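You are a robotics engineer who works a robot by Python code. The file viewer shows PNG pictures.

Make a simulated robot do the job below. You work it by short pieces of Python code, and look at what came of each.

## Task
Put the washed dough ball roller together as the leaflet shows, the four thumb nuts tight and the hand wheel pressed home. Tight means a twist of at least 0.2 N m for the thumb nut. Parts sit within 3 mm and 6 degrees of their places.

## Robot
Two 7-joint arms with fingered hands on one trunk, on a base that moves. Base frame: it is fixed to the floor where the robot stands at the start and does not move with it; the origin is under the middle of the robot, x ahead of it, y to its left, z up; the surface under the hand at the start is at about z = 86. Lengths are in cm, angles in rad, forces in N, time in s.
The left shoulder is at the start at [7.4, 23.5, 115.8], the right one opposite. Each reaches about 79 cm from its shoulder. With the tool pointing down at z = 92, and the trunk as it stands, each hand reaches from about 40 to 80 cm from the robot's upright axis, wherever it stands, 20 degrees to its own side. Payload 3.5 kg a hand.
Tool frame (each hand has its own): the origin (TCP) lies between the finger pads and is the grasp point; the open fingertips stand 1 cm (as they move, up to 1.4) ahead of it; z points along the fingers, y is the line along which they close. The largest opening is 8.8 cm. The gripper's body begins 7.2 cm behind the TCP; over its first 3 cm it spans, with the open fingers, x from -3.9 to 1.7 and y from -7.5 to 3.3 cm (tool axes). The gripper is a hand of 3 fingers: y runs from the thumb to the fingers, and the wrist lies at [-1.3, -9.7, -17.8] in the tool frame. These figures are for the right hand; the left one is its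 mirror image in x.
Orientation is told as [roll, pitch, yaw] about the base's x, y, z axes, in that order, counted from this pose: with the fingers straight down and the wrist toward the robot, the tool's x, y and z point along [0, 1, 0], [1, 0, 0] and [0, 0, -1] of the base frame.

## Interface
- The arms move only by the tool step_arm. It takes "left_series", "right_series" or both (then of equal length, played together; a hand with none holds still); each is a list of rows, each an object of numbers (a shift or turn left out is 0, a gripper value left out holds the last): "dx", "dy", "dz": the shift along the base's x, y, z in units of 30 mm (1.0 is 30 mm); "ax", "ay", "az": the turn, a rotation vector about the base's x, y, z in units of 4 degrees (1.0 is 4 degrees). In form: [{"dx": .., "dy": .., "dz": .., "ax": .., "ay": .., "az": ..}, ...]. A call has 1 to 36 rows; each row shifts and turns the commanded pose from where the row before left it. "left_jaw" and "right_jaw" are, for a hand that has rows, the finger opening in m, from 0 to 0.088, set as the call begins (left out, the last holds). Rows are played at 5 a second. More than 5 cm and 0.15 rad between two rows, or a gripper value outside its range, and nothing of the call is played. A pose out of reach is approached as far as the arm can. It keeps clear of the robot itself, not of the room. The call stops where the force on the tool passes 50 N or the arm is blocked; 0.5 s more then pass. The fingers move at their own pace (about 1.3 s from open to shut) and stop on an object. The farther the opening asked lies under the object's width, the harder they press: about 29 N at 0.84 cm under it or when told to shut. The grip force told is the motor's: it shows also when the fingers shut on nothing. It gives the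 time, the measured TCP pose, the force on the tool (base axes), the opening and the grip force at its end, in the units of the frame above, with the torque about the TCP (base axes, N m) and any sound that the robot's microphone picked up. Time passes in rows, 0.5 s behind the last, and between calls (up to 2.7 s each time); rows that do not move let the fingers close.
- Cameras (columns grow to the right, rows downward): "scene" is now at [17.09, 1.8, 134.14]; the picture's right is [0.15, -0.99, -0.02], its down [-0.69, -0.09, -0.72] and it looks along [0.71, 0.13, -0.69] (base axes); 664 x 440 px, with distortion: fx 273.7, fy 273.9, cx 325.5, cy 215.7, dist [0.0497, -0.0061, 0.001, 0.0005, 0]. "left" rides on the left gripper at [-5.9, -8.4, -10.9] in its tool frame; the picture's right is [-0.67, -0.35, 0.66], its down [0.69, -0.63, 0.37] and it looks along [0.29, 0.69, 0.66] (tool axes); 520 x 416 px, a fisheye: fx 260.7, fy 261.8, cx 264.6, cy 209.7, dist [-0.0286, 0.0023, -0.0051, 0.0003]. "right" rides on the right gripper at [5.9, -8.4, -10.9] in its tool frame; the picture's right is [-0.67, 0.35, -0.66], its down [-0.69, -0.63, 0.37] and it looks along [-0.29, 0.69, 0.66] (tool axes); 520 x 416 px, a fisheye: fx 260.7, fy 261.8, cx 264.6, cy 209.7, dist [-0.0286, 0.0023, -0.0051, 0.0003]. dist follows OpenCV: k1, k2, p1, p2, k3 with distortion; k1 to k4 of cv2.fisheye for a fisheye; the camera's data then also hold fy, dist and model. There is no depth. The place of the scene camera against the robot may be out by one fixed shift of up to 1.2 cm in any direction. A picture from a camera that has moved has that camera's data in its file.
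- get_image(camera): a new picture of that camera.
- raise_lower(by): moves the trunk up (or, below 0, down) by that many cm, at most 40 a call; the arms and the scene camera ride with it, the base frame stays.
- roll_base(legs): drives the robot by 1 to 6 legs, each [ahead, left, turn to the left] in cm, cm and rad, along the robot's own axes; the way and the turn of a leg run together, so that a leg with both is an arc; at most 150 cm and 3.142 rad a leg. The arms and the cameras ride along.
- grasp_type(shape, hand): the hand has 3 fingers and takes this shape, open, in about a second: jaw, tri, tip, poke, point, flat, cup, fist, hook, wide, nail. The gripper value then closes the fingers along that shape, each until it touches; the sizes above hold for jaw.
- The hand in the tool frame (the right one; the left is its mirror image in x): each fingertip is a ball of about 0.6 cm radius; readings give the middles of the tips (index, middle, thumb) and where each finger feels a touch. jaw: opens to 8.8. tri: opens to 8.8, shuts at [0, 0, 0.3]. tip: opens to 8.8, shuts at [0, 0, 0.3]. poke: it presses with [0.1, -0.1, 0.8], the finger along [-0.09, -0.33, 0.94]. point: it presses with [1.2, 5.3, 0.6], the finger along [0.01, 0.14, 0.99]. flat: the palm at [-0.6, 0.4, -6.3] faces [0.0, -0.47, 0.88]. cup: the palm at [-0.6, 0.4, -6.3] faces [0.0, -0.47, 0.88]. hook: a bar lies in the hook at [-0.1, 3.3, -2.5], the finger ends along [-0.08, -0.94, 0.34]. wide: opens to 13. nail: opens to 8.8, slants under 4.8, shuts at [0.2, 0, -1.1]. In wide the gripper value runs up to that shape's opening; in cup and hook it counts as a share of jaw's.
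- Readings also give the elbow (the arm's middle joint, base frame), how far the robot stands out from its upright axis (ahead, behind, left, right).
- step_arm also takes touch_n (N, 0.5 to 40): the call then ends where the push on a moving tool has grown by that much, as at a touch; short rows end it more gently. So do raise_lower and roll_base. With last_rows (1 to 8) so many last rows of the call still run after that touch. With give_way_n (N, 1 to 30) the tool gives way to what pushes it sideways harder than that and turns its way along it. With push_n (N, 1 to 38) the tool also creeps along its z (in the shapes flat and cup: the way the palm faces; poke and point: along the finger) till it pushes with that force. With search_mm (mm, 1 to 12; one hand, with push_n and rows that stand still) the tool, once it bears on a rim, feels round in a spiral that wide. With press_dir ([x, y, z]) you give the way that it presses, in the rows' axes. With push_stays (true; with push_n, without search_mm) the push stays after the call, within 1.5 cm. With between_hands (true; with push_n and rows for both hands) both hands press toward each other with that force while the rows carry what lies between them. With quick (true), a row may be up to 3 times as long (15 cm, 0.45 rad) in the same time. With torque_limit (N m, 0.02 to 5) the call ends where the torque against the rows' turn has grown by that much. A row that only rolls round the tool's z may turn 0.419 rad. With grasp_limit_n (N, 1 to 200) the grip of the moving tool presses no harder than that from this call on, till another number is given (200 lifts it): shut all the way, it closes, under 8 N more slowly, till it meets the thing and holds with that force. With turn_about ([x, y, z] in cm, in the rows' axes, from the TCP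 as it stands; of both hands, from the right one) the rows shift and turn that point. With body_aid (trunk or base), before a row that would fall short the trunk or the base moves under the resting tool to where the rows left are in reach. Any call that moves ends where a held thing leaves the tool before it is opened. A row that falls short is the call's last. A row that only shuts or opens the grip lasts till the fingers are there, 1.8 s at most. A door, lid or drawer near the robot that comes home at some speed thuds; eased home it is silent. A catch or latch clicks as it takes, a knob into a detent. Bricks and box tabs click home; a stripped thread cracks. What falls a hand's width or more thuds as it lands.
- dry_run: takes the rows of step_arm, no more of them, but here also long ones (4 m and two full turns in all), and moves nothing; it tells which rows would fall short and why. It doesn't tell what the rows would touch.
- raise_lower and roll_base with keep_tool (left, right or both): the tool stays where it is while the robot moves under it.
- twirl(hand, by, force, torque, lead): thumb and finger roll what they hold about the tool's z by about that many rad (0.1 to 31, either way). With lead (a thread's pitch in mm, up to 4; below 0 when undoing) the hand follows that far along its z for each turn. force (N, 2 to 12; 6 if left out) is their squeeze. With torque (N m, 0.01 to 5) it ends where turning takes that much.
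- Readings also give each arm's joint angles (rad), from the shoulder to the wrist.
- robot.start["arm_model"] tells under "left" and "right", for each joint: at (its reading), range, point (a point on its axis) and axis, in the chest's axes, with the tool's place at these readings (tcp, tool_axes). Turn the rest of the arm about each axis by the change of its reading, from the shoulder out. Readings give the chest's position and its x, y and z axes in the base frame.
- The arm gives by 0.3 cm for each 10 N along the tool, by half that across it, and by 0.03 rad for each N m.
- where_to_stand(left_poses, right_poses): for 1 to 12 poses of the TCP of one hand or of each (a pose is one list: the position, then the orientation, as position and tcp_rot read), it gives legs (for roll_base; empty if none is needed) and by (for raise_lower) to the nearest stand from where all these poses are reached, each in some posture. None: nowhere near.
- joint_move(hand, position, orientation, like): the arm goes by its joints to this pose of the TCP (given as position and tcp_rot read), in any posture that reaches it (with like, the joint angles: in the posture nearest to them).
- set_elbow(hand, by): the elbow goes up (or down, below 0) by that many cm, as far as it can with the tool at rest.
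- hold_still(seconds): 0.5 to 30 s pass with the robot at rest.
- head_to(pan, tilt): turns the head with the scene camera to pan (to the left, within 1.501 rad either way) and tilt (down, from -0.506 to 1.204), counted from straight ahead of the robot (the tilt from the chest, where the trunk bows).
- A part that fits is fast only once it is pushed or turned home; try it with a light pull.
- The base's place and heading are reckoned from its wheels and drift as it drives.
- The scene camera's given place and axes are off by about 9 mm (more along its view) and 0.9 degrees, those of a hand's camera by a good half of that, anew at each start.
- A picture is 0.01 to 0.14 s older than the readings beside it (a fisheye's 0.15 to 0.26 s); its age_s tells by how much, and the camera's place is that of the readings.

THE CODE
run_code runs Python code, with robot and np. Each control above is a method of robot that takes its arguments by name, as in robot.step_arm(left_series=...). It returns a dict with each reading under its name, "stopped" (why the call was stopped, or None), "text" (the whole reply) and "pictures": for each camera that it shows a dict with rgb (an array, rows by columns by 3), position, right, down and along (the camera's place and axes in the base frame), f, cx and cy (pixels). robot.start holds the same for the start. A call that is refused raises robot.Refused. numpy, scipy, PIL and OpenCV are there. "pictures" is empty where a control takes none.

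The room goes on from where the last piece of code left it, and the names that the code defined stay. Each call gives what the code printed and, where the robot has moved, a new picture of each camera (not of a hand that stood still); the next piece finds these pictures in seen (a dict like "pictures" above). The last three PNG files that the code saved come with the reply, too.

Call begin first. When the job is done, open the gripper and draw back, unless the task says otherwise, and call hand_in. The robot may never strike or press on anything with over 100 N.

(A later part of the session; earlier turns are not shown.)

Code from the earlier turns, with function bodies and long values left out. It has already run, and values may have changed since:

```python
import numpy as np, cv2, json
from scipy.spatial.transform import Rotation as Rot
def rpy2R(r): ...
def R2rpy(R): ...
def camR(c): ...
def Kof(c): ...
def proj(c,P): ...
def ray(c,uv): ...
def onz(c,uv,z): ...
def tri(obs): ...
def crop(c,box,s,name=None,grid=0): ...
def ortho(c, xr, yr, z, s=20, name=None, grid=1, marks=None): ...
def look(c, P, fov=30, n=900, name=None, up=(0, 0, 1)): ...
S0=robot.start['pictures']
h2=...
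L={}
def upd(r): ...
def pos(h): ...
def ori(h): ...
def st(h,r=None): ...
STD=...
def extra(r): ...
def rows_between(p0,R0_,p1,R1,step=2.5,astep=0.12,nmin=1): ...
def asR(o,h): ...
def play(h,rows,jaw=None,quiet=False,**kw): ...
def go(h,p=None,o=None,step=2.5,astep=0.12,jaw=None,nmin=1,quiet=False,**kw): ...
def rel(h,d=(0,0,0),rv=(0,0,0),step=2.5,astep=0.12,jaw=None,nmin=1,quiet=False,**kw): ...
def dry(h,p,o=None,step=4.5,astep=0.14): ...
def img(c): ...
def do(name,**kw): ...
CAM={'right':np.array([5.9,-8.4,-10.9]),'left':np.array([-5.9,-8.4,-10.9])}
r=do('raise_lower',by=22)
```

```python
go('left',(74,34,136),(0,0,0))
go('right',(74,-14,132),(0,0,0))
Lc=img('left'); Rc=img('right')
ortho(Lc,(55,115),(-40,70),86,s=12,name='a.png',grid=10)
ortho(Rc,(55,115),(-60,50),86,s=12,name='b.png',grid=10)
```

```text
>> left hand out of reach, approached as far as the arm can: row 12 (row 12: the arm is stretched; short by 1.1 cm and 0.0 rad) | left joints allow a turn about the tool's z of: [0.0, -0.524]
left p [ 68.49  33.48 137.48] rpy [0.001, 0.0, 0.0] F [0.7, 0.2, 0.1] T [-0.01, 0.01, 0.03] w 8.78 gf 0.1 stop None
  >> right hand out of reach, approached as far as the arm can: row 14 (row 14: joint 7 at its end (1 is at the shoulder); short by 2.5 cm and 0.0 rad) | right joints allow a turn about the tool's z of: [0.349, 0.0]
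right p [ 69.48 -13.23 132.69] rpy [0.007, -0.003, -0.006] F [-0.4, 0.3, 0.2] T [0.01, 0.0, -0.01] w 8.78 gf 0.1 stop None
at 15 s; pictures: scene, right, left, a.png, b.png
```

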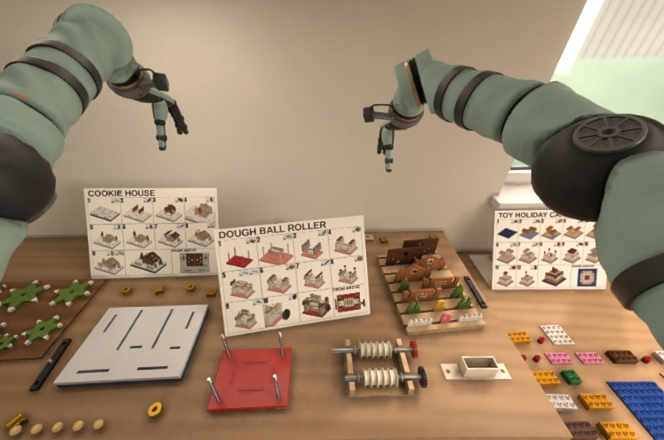

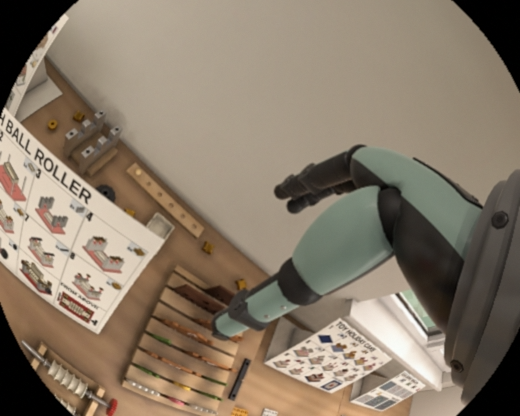

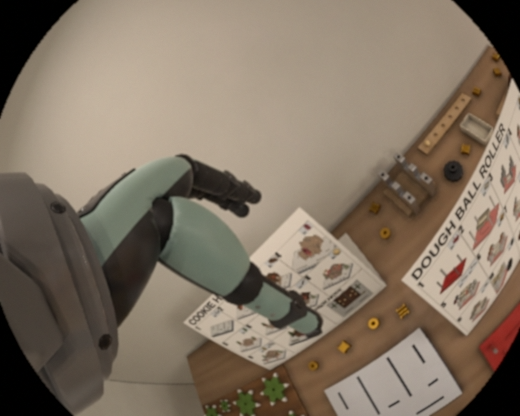

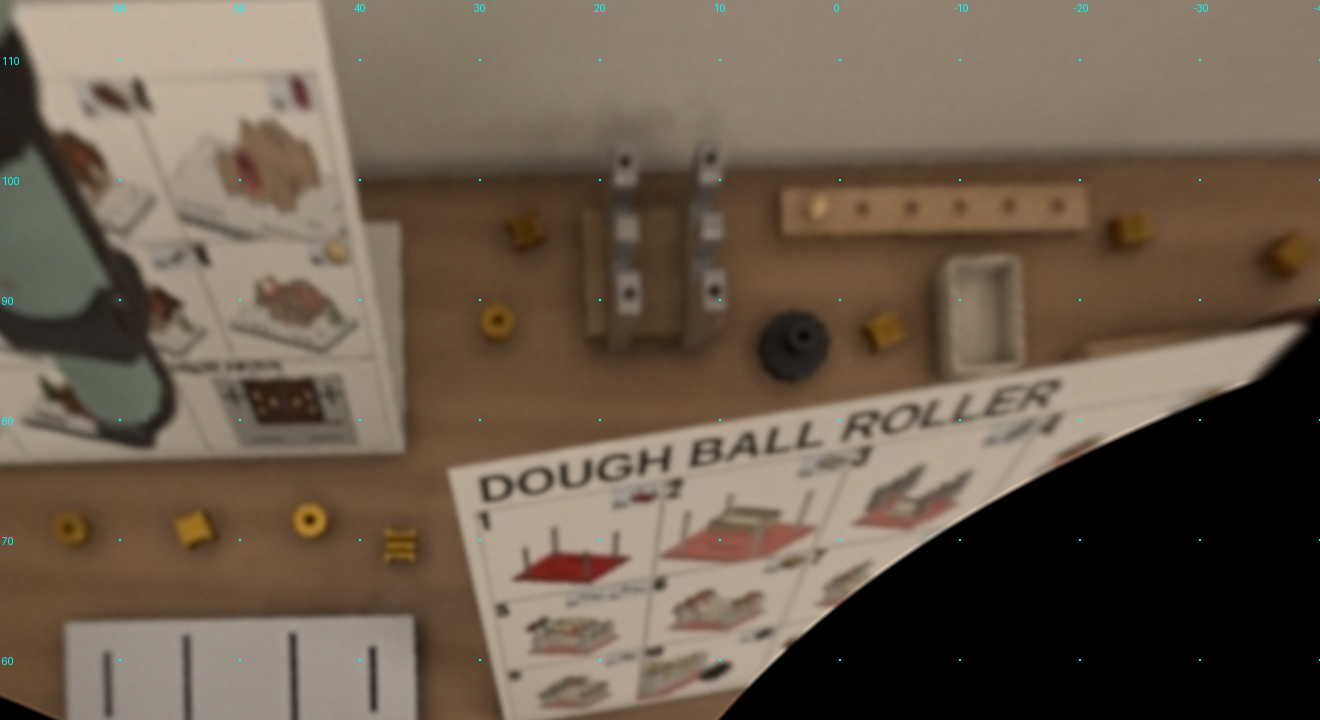

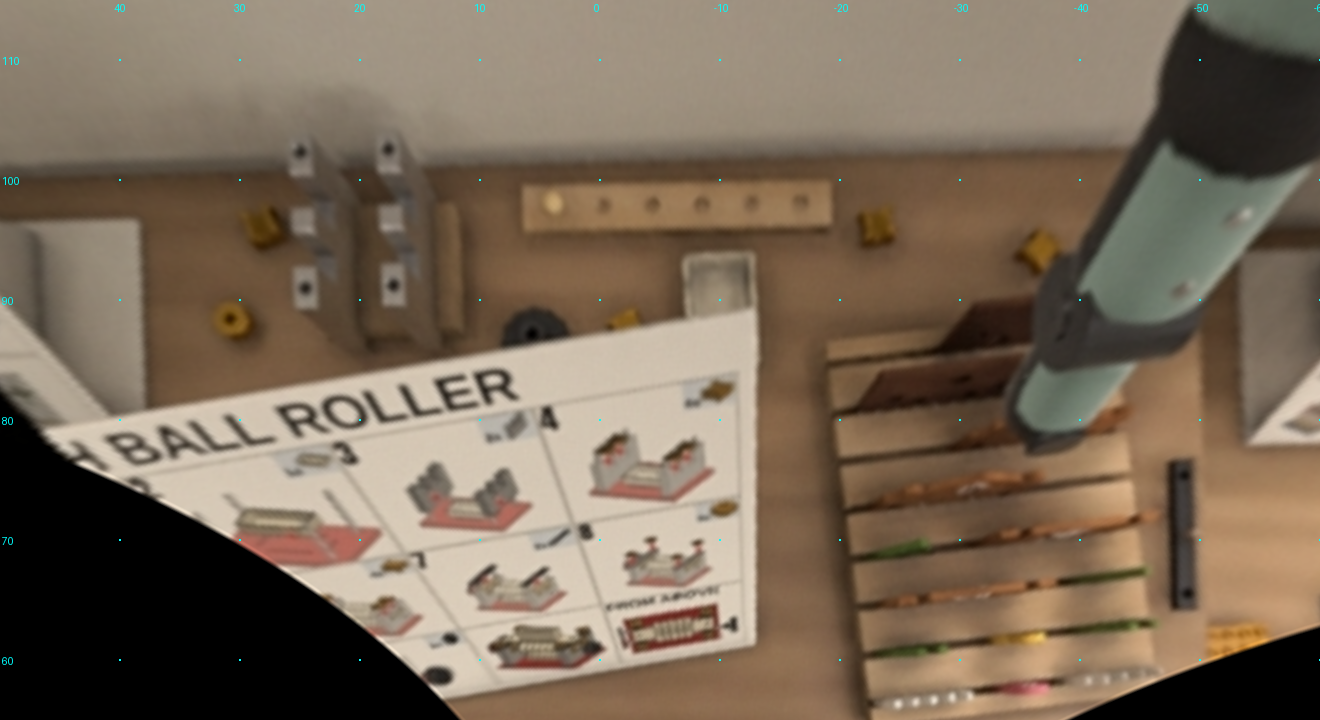

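```python
V1L,V1R=Lc,Rc
for h,p in [('left',[96,27,87.5,0,0,0]),('left',[92,20,94,0,0,0]),('right',[88,-11,88,0,0,0]),('right',[86,4,88,0,0,0]),('right',[96,-23,87.5,0,0,0]),('left',[45,18,90,0,0,0]),('right',[45,18,90,0,0,0])]:
    r=robot.where_to_stand(**{h+'_poses':[p]}); print(h,p,{k:v for k,v in r.items() if k not in('pictures',)})
go('left',(45,34,136),(0,0,0))
go('right',(45,-24,132),(0,0,0))
do('head_to',pan=0.0,tilt=1.2);
```

```text
left [96, 27, 87.5, 0, 0, 0] {'stopped': None, 'text': 'legs: [[22.5, -7.5, 0.0], [0.0, 0.0, -0.262]]\nby: -30.0', 'legs': [[22.5, -7.5, 0.0], [0.0, 0.0, -0.262]], 'by': -30.0}
left [92, 20, 94, 0, 0, 0] {'stopped': None, 'text': 'legs: [[22.5, -7.5, 0.0], [0.0, 0.0, -0.262]]\nby: -30.0', 'legs': [[22.5, -7.5, 0.0], [0.0, 0.0, -0.262]], 'by': -30.0}
right [88, -11, 88, 0, 0, 0] {'stopped': None, 'text': 'legs: [[22.5, 0.0, 0.0]]\nby: -30.0', 'legs': [[22.5, 0.0, 0.0]], 'by': -30.0}
right [86, 4, 88, 0, 0, 0] {'stopped': None, 'text': 'legs: [[22.5, 7.5, 0.0]]\nby: -30.0', 'legs': [[22.5, 7.5, 0.0]], 'by': -30.0}
right [96, -23, 87.5, 0, 0, 0] {'stopped': None, 'text': 'legs: [[22.5, -7.5, 0.0], [0.0, 0.0, 0.262]]\nby: -30.0', 'legs': [[22.5, -7.5, 0.0], [0.0, 0.0, 0.262]], 'by': -30.0}
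left [45, 18, 90, 0, 0, 0] {'stopped': None, 'text': 'legs: []\nby: 0.0', 'legs': [], 'by': 0.0}
right [45, 18, 90, 0, 0, 0] {'stopped': None, 'text': 'legs: []\nby: -30.0', 'legs': [], 'by': -30.0}
  >> left joints allow a turn about the tool's z of: [1.396, -1.222]
left p [ 44.94  33.94 135.88] rpy [0.001, 0.0, 0.0] F [-0.4, -0.5, 0.0] T [-0.03, 0.0, -0.03] w 8.78 gf 0.2 stop None
  >> right joints allow a turn about the tool's z of: [5.585, -0.349]
right p [ 44.95 -24.06 131.93] rpy [0.006, -0.003, 0.001] F [-0.9, -0.1, 0.1] T [0.04, 0.05, -0.01] w 8.78 gf 0.0 stop None
at 22 s; pictures: scene, right, left
```

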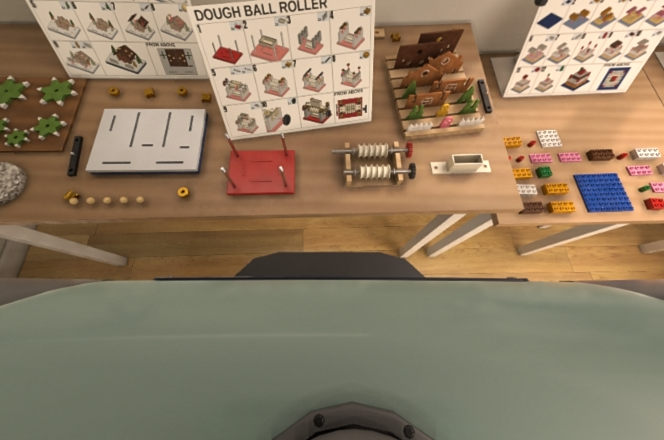

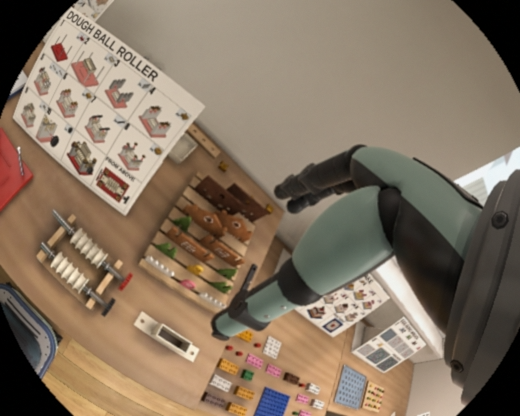

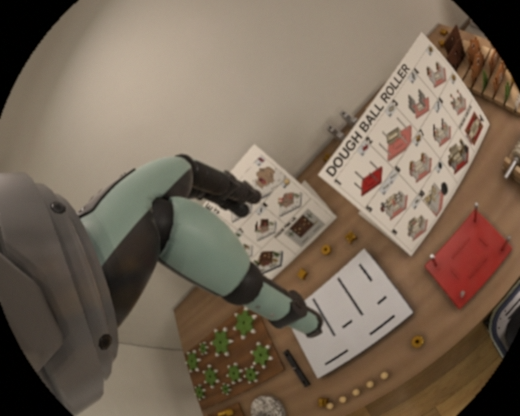

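```python
h3 = r'''
AM=robot.start['arm_model']
def chest():
    return np.array(L['chest position'],float), np.array(L['chest axes'],float).T
def fk_c(h,q):
    m=AM[h]; R=np.eye(3); t=np.zeros(3); pts=[]; axs=[]
    for i in range(7):
        a=np.array(m['axis'][i],float); a/=np.linalg.norm(a); p=np.array(m['point'][i],float)
        pts.append(R@p+t); axs.append(R@a)
        Ri=Rot.from_rotvec(a*(q[i]-m['at'][i])).as_matrix()
        t=R@(p-Ri@p)+t; R=R@Ri
    T=np.array(m['tool_axes'],float).T; u,s,vt=np.linalg.svd(T); T=u@vt
    return R@np.array(m['tcp'])+t, R@T, np.array(pts), np.array(axs)
def fk(h,q=None,ch=None):
    q=L[h+'_joint angles'] if q is None else q
    cp,cR=chest() if ch is None else ch
    p,R,pts,axs=fk_c(h,q)
    return cR@p+cp, cR@R, pts@cR.T+cp, axs@cR.T
def ik(h,p,R,q0,ch=None,it=80):
    rg=np.array(AM[h]['range']); q=np.array(q0,float)
    for k in range(it):
        P,Q,pts,axs=fk(h,q,ch)
        e=np.concatenate([(np.array(p)-P)/20,Rot.from_matrix(R@Q.T).as_rotvec()])
        if np.linalg.norm(e)<1e-3: break
        J=np.concatenate([np.cross(axs,P-pts).T/20,axs.T])
        act=np.ones(7,bool)
        for _ in range(3):
            Ja=J*act; dq=Ja.T@np.linalg.solve(Ja@Ja.T+1e-3*np.eye(6),e)
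            bad=((q<=rg[:,0]+0.031)&(dq<0))|((q>=rg[:,1]-0.031)&(dq>0))
            if not (bad&act).any(): break
            act&=~bad
        m=np.abs(dq).max()
        if m>0.4: dq*=0.4/m
        q=np.clip(q+dq,rg[:,0]+0.03,rg[:,1]-0.03)
    return q,np.linalg.norm(e)
'''
open('h3.py','w').write(h3); exec(h3)
for h in ('left','right'):
    P,Q,pts,axs=fk(h); print(P,pos(h),R2rpy(Q),L[h+'_elbow'],L[h+'_joint angles']); print(pts)
dry('left',(40,45,125),(0,0,-1.1))
```

```text
[ 44.61  33.75 136.  ] [ 44.89  33.97 135.83] [0. 0. 0.] [13.12, 51.46, 144.82] [1.161, 1.58, -0.695, 1.958, 1.965, -1.651, 1.215]
[[  0.88  17.19 137.07]
 [  2.7   23.57 138.22]
 [  5.07  32.14 139.79]
 [ 13.12  51.25 144.59]
 [ 21.23  47.53 148.14]
 [ 34.93  34.96 153.8 ]
 [ 38.24  34.98 149.4 ]]
[ 44.59 -24.13 132.24] [ 44.96 -24.05 132.13] [ 0.01 -0.    0.  ] [15.14, -45.53, 155.81] [2.222, 1.433, -2.026, 2.114, -1.998, 1.134, -2.299]
[[  0.88 -17.41 137.05]
 [  2.46 -23.21 140.1 ]
 [  5.51 -30.34 144.74]
 [ 15.25 -45.8  155.62]
 [ 23.01 -40.24 154.7 ]
 [ 34.82 -25.54 149.97]
 [ 38.15 -25.5  145.59]]
every row is in reach
left fingertips at the last pose, as now bent (base frame): [[41.5, 40.3, 125.0], [42.8, 40.8, 124.9], [37.5, 49.3, 125.2]]
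at 22 s; pictures: scene
```

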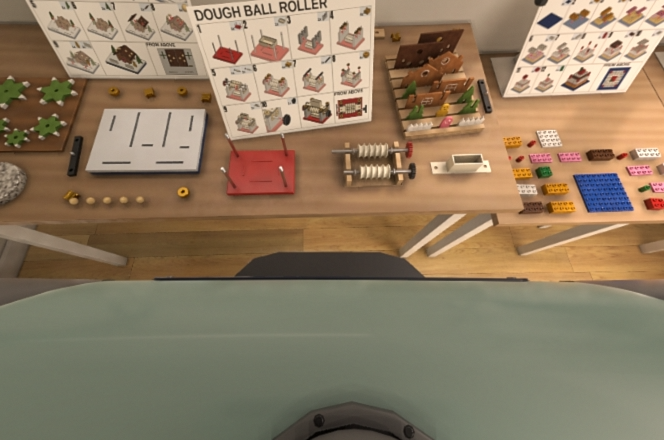

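```python
dry('left',(25,42,118),(0,0,-1.5))
go('left',(28,42,120),(0,0,-1.4))
c=img('left'); V2L=c
look(c,(15,0,75),fov=100,n=1000,name='a.png');
```

```text
every row is in reach
left fingertips at the last pose, as now bent (base frame): [[24.6, 36.9, 118.0], [26.0, 36.9, 117.9], [24.4, 46.8, 118.1]]
  >> left joints allow a turn about the tool's z of: [0.175, -1.047]
left p [ 27.78  41.92 120.23] rpy [-0.005, -0.001, -1.399] F [-0.4, -1.5, 0.6] T [-0.04, -0.01, 0.0] w 8.78 gf 0.1 stop None
at 26 s; pictures: scene, left, a.png
```

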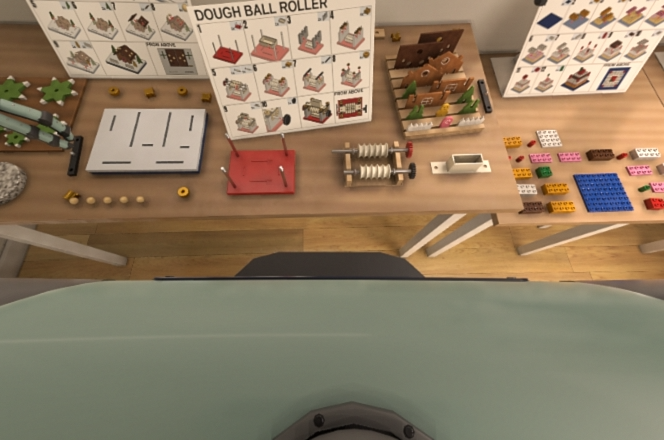

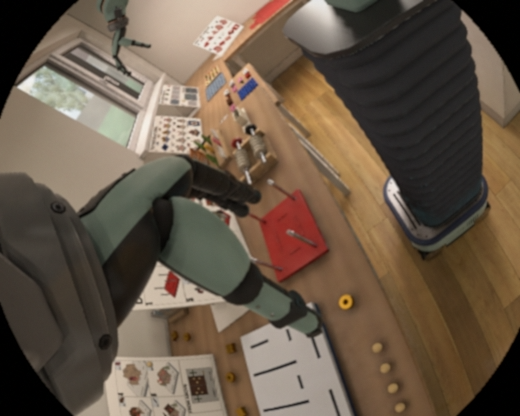

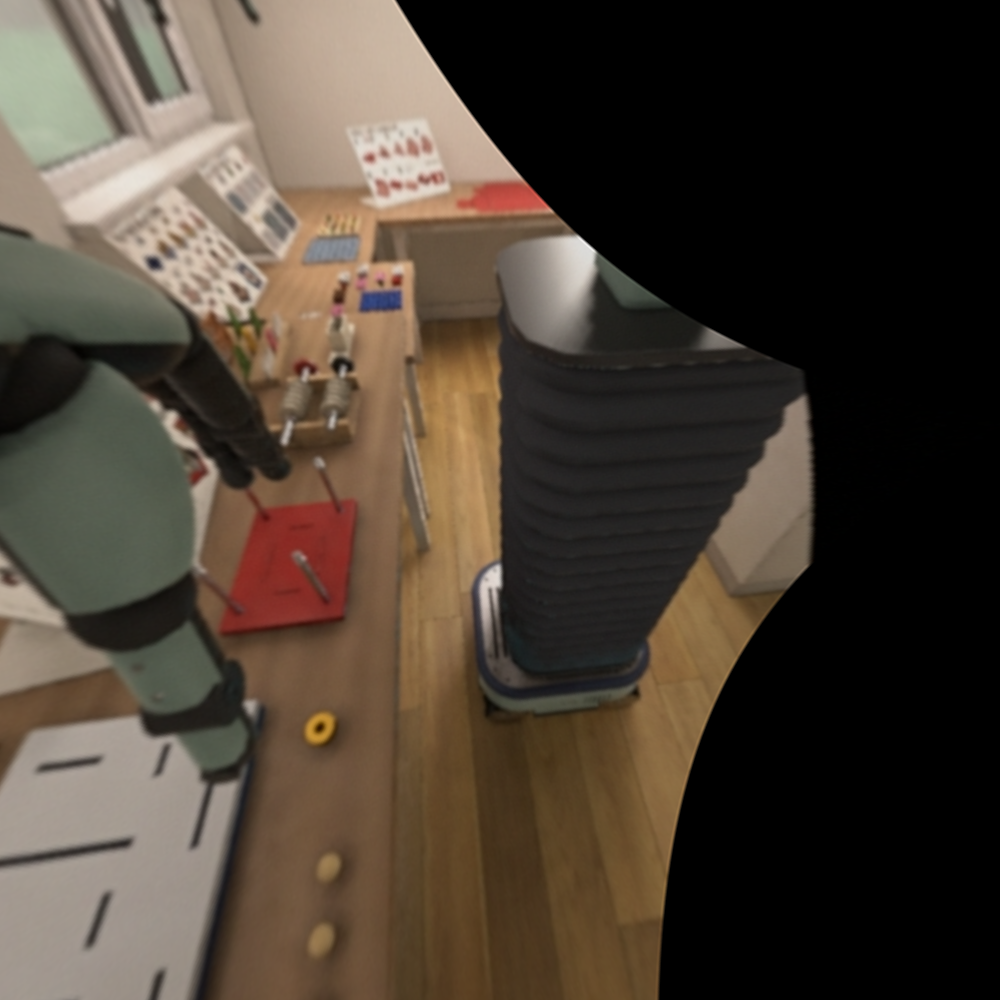

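```python
cs=seen['scene']; print(cs['position'])
v=look(V2L,(15,0,75),fov=100,n=1000)
for z in (100,105,108,110,112,115):
    print(z,onz(cs,[(330,252),(255,258),(235,276),(405,258),(425,276)],z)[:,:2].ravel(), onz(v,[(497,270),(500,295),(530,343),(600,362),(700,365),(540,238)],z)[:,:2].ravel())
print('table edge',onz(v,[(392,990),(398,700),(402,500)],86))
print('base',onz(v,[(472,600),(478,670),(500,698),(640,680)],25))
for z in (30,50,70,86): print(z,onz(v,[(500,330),(502,450),(503,600)],z)[:,:2].ravel())
```

```text
[  5.66   0.09 153.23]
100 [ 18.5   -0.85  17.34  13.86  13.9   17.32  17.33 -15.51  13.89 -18.91] [ 11.36 -36.19  12.06 -25.02   9.56  -8.09   0.74  -1.81 -12.73   0.51   0.   -53.13]
105 [ 17.29  -0.76  16.24  12.56  13.13  15.7   16.23 -14.05  13.11 -17.12] [ 12.85 -22.45  13.44 -13.08  11.34   1.13   3.94   6.4   -7.36   8.34   3.32 -36.66]
108 [ 16.57  -0.71  15.59  11.79  12.66  14.73  15.57 -13.17  12.65 -16.05] [ 13.74 -14.2   14.26  -5.91  12.4    6.66   5.86  11.33  -4.14  13.04   5.31 -26.77]
110 [ 16.09  -0.67  15.15  11.27  12.35  14.08  15.13 -12.58  12.34 -15.34] [ 14.33  -8.7   14.81  -1.13  13.12  10.35   7.14  14.61  -1.99  16.18   6.64 -20.19]
112 [ 15.6   -0.64  14.71  10.75  12.04  13.43  14.7  -11.99  12.03 -14.62] [ 14.93  -3.2   15.36   3.65  13.83  14.03   8.42  17.89   0.15  19.31   7.96 -13.6 ]
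115 [ 14.88  -0.58  14.05   9.98  11.58  12.46  14.04 -11.11  11.57 -13.55] [15.82  5.04 16.19 10.81 14.89 19.57 10.34 22.82  3.37 24.01  9.95 -3.71]
table edge [[28.85 54.61 86.  ]
 [29.31 35.26 86.  ]
 [29.97  8.16 86.  ]]
base [[ 21.83  -7.65  25.  ]
 [ 21.69  11.62  25.  ]
 [ 17.01  18.73  25.  ]
 [-17.45  18.49  25.  ]]
30 [  -2.52 -151.62    6.93  -62.89   13.61   -4.04]
50 [   2.05 -111.88    9.64  -40.72   14.99    6.49]
70 [  6.63 -72.14  12.34 -18.54  16.37  17.02]
86 [ 10.29 -40.35  14.51  -0.8   17.48  25.44]
at 26 s; pictures: none, as the robot has not moved
```

```python
do('head_to',pan=0.1,tilt=0.75)
go('left',(38,45,140),(0,0,-0.3))
do('raise_lower',by=-18); print(L['chest position'],L['chest axes'],L['trunk travel left (down, up)'])
st('left');st('right')
CAL=[]
def snap(h,store=None):
    c=img(h); c['tcp']=pos(h); c['R']=ori(h); c['hand']=h; c['q']=list(L[h+'_joint angles']) if h!='scene' else None
    if store is not None: store.append(c)
    return c
def tcp_for_cam(h,cp,rpy): return np.array(cp,float)-rpy2R(rpy)@CAM[h]
for cp,o in [((42,0,116),(0,0,-0.3)),((48,-3,114),(0,0,-0.6)),((52,-6,114),(0,0,-0.6)),((47,8,114),(0,0,-0.6)),((46,-5,108),(0,0,-0.6))]:
    p=tcp_for_cam('right',cp,o); print(p); dry('right',p,o)
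```

```text
>> left joints allow a turn about the tool's z of: [0.524, -1.571]
left p [ 38.    44.99 139.94] rpy [-0.006, 0.004, -0.301] F [-0.5, 0.4, 0.5] T [-0.01, 0.01, -0.05] w 8.78 gf 0.1 stop None
[0.02, 0.01, 118.93] [[0.9953, 0.0, -0.0967], [0.0, 1.0, -0.0004], [0.0967, 0.0004, 0.9953]] [-26.5, 19.0]
left p [ 37.78  44.9  122.05] rpy [-0.002, -0.001, -0.3] F [-0.5, -0.1, 0.7] T [-0.01, -0.03, 0.02] w 8.78 gf 0.1 stop None
right p [ 44.63 -24.02 114.31] rpy [0.003, -0.006, 0.0] F [0.7, -0.4, -0.3] T [0.0, 0.0, 0.02] w 8.78 gf 0.1 stop None
[ 48.28  -8.12 105.1 ]
every row is in reach
right fingertips at the last pose, as now bent (base frame): [[53.3, -9.1, 104.7], [53.0, -10.5, 104.6], [43.7, -6.7, 104.9]]
[ 51.6  -12.61 103.1 ]
every row is in reach
right fingertips at the last pose, as now bent (base frame): [[56.1, -15.0, 102.7], [55.4, -16.2, 102.6], [47.7, -9.8, 102.9]]
[ 55.6  -15.61 103.1 ]
every row is in reach
right fingertips at the last pose, as now bent (base frame): [[60.1, -18.0, 102.7], [59.4, -19.2, 102.6], [51.7, -12.8, 102.9]]
[ 50.6   -1.61 103.1 ]
every row is in reach
right fingertips at the last pose, as now bent (base frame): [[55.2, -4.0, 102.7], [54.5, -5.2, 102.6], [46.7, 1.1, 102.8]]
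[ 49.6  -14.61  97.1 ]
every row is in reach
right fingertips at the last pose, as now bent (base frame): [[54.1, -17.0, 96.7], [53.4, -18.2, 96.6], [45.7, -11.8, 96.9]]
at 33 s; pictures: scene, right, left
```

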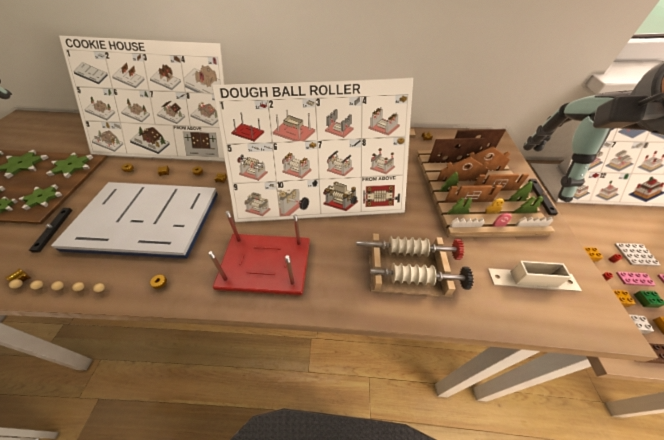

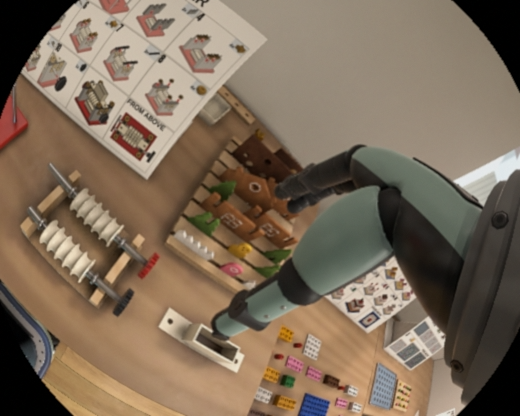

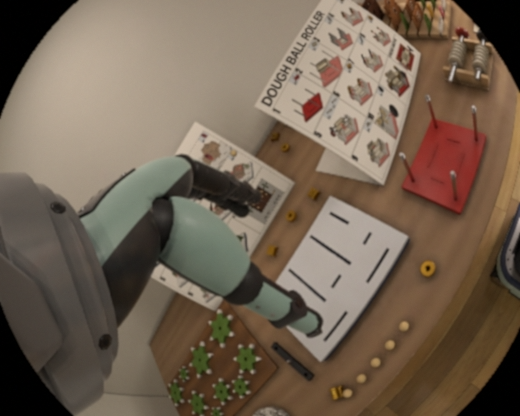

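```python
SC=[img('scene')]
for cp,o in [((40,-8,120),(0,0,0)),((42,0,116),(0,0,-0.3)),((48,-3,114),(0,0,-0.6)),((53,-5,115),(0,-0.2,-0.6)),((51,6,116),(0,-0.2,-0.6)),((50,-3,110),(0,0,-0.6)),((40,4,114),(0,0,0.3)),((36,12,116),(0.2,0,0.0)),((34,6,118),(-0.2,0.2,0.5))]:
    p=tcp_for_cam('right',cp,o)
    go('right',p,o); do('hold_still',seconds=0.5); snap('right',CAL)
look(CAL[3],(67,-2,102),fov=90,n=1200,name='a.png');
look(CAL[4],(66,10,102),fov=90,n=1200,name='b.png');
look(CAL[5],(63,-3,92),fov=70,n=1200,name='c.png');
```

```text
>> right joints allow a turn about the tool's z of: [5.76, -0.698]
right p [ 48.78 -13.95 108.75] rpy [-0.003, 0.006, 0.002] F [0.5, 0.2, -0.7] T [-0.01, 0.03, 0.0] w 8.78 gf 0.0 stop None
  >> left_mean force: [-0.25, -0.11, -0.07] | right_mean force: [0.13, 0.12, 0.1]
  >> right joints allow a turn about the tool's z of: [5.236, -1.222]
right p [ 48.19  -8.03 105.28] rpy [-0.006, 0.0, -0.297] F [0.6, -0.3, -0.1] T [0.01, 0.02, -0.02] w 8.78 gf 0.0 stop None
  >> left_mean force: [-0.17, -0.31, -0.1] | right_mean force: [-0.34, 0.09, 0.24]
  >> right joints allow a turn about the tool's z of: [5.061, -1.396]
right p [ 51.62 -12.82 103.21] rpy [0.01, -0.001, -0.605] F [0.3, 0.0, 0.3] T [0.01, 0.01, 0.01] w 8.78 gf 0.0 stop None
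  >> left_mean force: [0.52, 0.3, 0.33] | right_mean force: [0.1, 0.08, -0.38]
  >> right joints allow a turn about the tool's z of: [2.094, -1.222]
right p [ 58.08 -15.75 105.82] rpy [0.0, -0.192, -0.602] F [-0.2, 0.4, -0.6] T [0.01, 0.0, 0.0] w 8.78 gf 0.0 stop None
  >> left_mean force: [-0.17, 0.1, 0.1] | right_mean force: [-0.11, 0.35, -0.28]
  >> right joints allow a turn about the tool's z of: [1.396, -1.396]
right p [ 56.2   -4.74 107.24] rpy [-0.001, -0.201, -0.596] F [0.4, 0.1, 1.0] T [0.03, -0.02, -0.02] w 8.78 gf 0.1 stop None
  >> left_mean force: [-0.02, -0.12, 0.09] | right_mean force: [0.08, -0.21, -0.28]
  >> right joints allow a turn about the tool's z of: [5.061, -1.396]
right p [ 53.79 -12.74  98.96] rpy [0.001, 0.0, -0.608] F [0.1, 0.5, 0.0] T [0.0, -0.04, 0.02] w 8.78 gf 0.1 stop None
  >> left_mean force: [0.4, -0.08, -0.05] | right_mean force: [0.33, 0.08, -0.36]
  >> right joints allow a turn about the tool's z of: [2.443, -0.698]
right p [ 49.97   0.99 103.14] rpy [0.0, -0.005, 0.308] F [0.5, -0.3, 0.1] T [0.0, 0.0, 0.03] w 8.78 gf 0.0 stop None
  >> left_mean force: [-0.14, 0.09, -0.07] | right_mean force: [-0.06, -0.12, -0.18]
  >> right joints allow a turn about the tool's z of: [5.236, -1.222]
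right p [ 43.88   8.48 104.27] rpy [0.195, 0.0, 0.0] F [0.3, -0.8, 0.6] T [-0.01, 0.02, 0.03] w 8.78 gf 0.1 stop None
  >> left_mean force: [0.41, 0.13, -0.06] | right_mean force: [-0.32, -0.18, -0.01]
  >> right joints allow a turn about the tool's z of: [1.396, -0.349]
right p [ 43.56   2.07 106.97] rpy [-0.191, 0.203, 0.499] F [0.6, -0.2, 0.9] T [-0.01, 0.02, 0.01] w 8.78 gf 0.0 stop None
  >> left_mean force: [0.11, -0.38, 0.01] | right_mean force: [0.08, -0.33, -0.24]
at 52 s; pictures: scene, right, a.png, b.png, c.png
```

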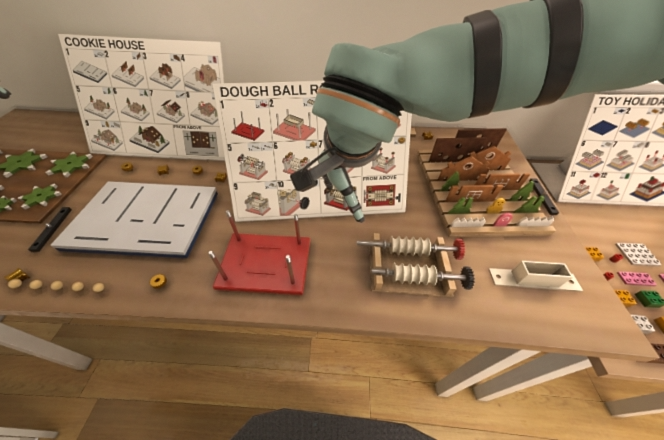

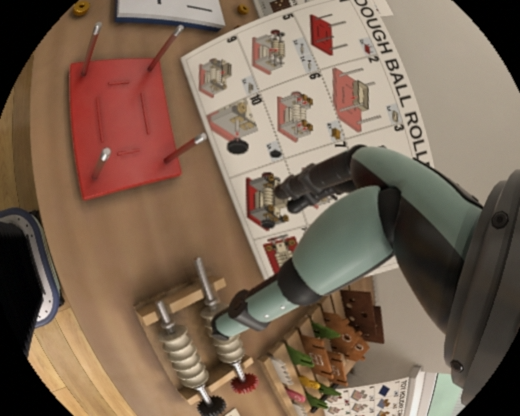

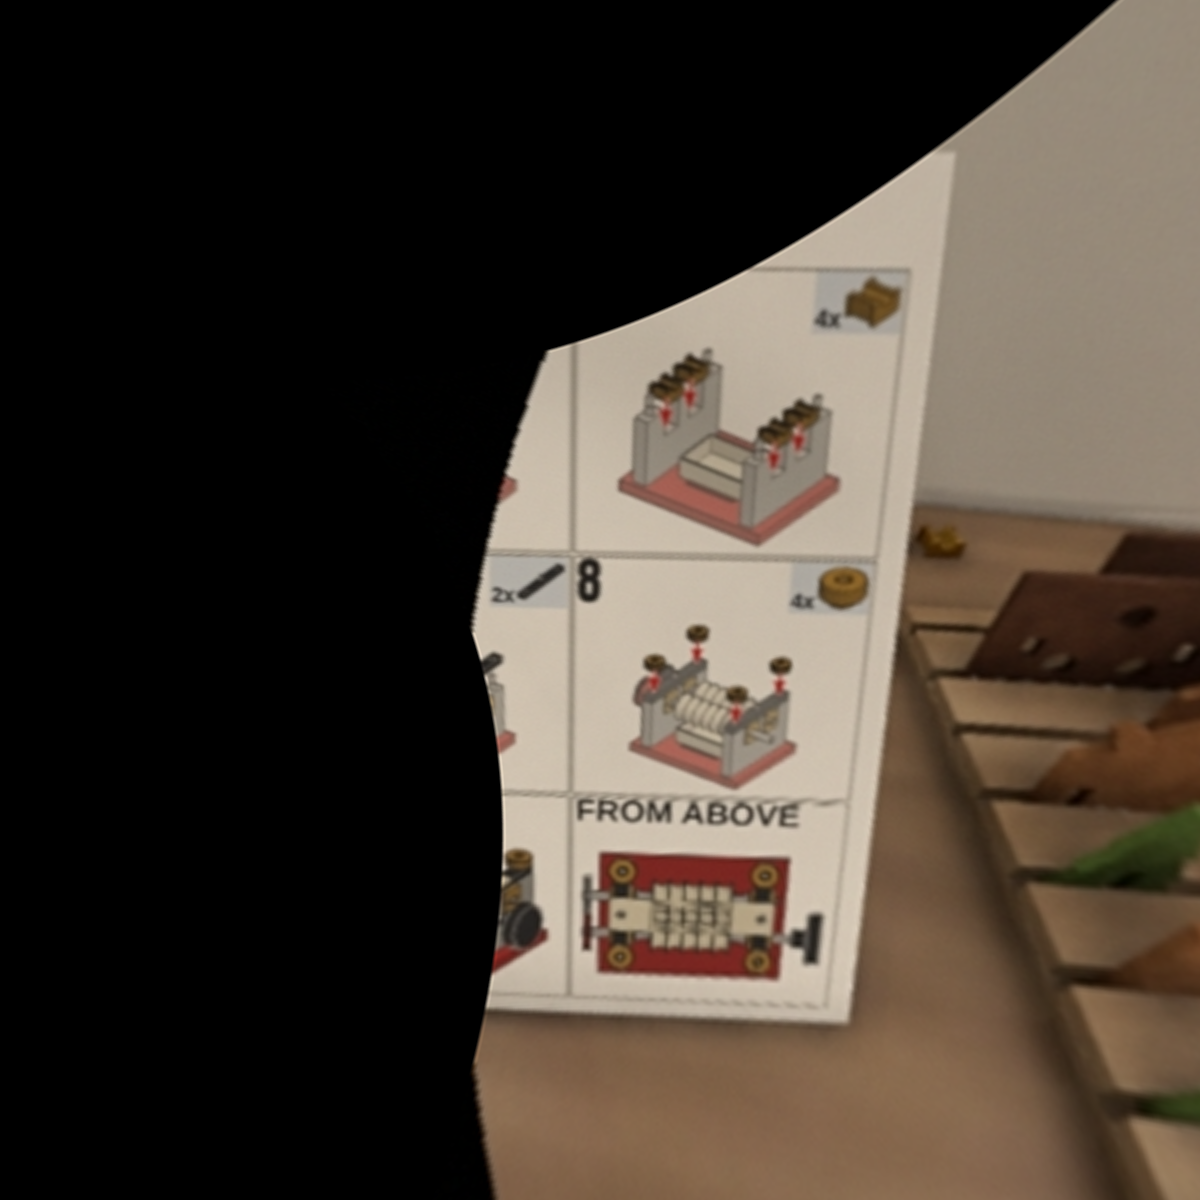

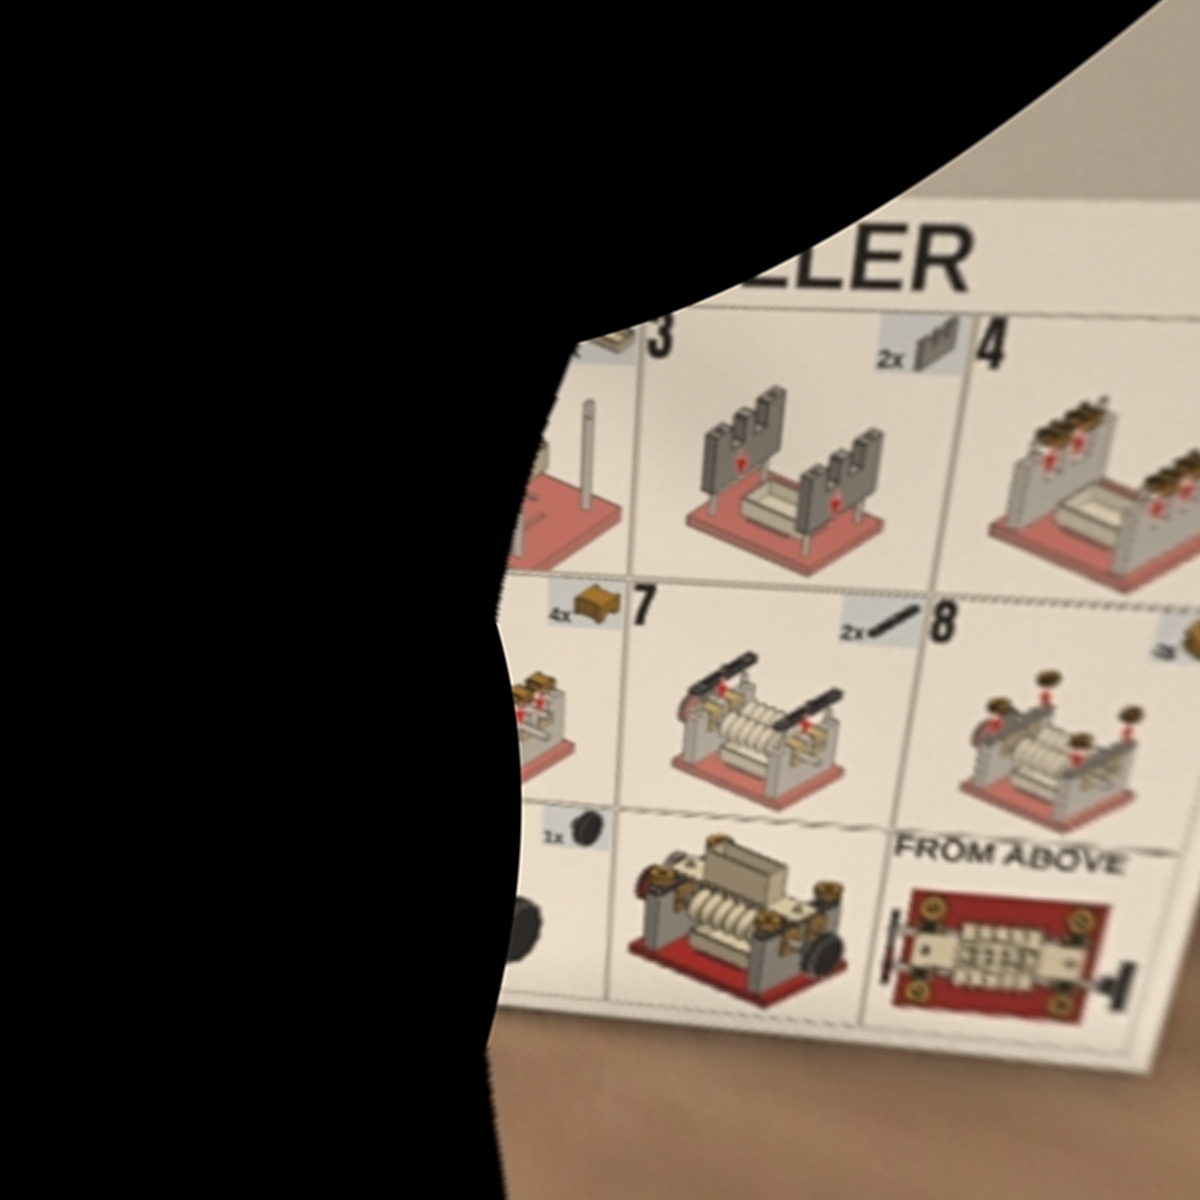

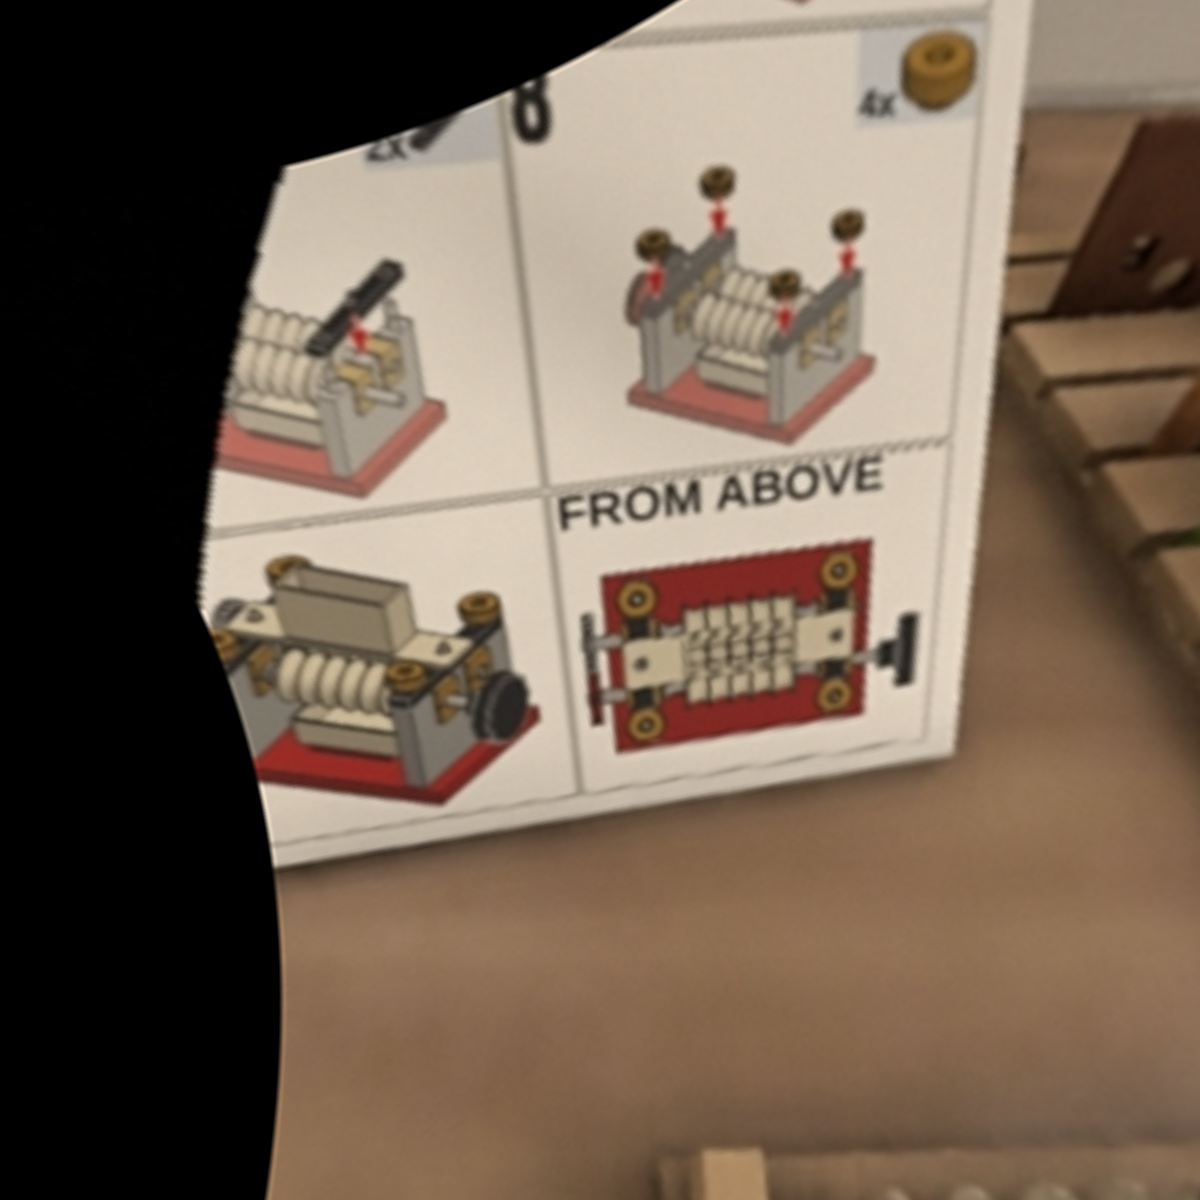

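```python
_old_extra=extra
def extra(r):
    e=[l for l in r['text'].split('\n') if l.strip() and not l.startswith(STD) and 'joints allow a turn' not in l and 'mean force' not in l]
    if e: print('  >>',' | '.join(e))
go('right',(42,-28,114),(0,0,0))
for cp,o in [((36,32,122),(0,0,0)),((40,22,118),(0,0,0.3)),((46,20,115),(0,0,0.6)),((50,21,117),(0,-0.2,0.6)),((46,13,114),(0,0,0.5)),((46,21,112),(0,0,0.7)),((38,22,116),(0,0,-0.3)),((36,10,116),(-0.2,0,0.0)),((33,30,118),(0.2,0.2,-0.4))]:
    p=tcp_for_cam('left',cp,o)
    go('left',p,o); do('hold_still',seconds=0.5); snap('left',CAL)
look(CAL[12],(62,20,102),fov=80,n=1200,name='a.png');
look(CAL[13],(60,12,94),fov=70,n=1200,name='b.png');
look(CAL[14],(59,20,94),fov=70,n=1200,name='c.png');
```

```text
right p [ 41.86 -28.29 113.95] rpy [-0.009, 0.0, 0.007] F [-0.3, 0.3, -0.2] T [-0.01, -0.01, -0.01] w 8.78 gf 0.1 stop None
left p [ 44.45  38.13 111.12] rpy [0.001, -0.001, 0.002] F [-0.7, -0.6, 0.0] T [-0.02, -0.01, 0.02] w 8.78 gf 0.0 stop None
left p [ 46.29  29.96 106.92] rpy [0.005, 0.004, 0.299] F [0.0, -0.2, 0.1] T [0.01, 0.0, -0.03] w 8.78 gf 0.2 stop None
left p [ 49.84  29.55 104.3 ] rpy [-0.002, -0.009, 0.599] F [-0.8, -0.4, -0.4] T [0.01, -0.01, 0.03] w 8.78 gf 0.1 stop None
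left p [ 55.07  31.75 107.97] rpy [-0.005, -0.194, 0.6] F [0.6, 0.2, 0.5] T [-0.01, -0.01, 0.01] w 8.78 gf 0.0 stop None
left p [ 50.45  22.05 103.14] rpy [0.007, -0.007, 0.505] F [-0.4, -0.2, 0.3] T [0.0, -0.01, 0.02] w 8.78 gf 0.1 stop None
left p [ 48.63  31.05 101.14] rpy [-0.004, 0.003, 0.691] F [0.6, 0.5, 0.7] T [0.01, 0.02, 0.01] w 8.78 gf 0.1 stop None
left p [ 47.86  25.12 105.19] rpy [0.0, 0.002, -0.302] F [0.0, 0.2, 0.2] T [-0.02, 0.0, 0.04] w 8.78 gf 0.0 stop None
left p [ 44.2   13.4  103.97] rpy [-0.198, -0.001, 0.003] F [-0.7, 0.6, -0.3] T [-0.01, 0.01, -0.03] w 8.78 gf 0.1 stop None
left p [ 41.95  35.02 107.09] rpy [0.196, 0.196, -0.403] F [0.2, 0.5, 0.5] T [0.04, 0.0, -0.03] w 8.78 gf 0.0 stop None
at 75 s; pictures: scene, right, left, a.png, b.png, c.png
```

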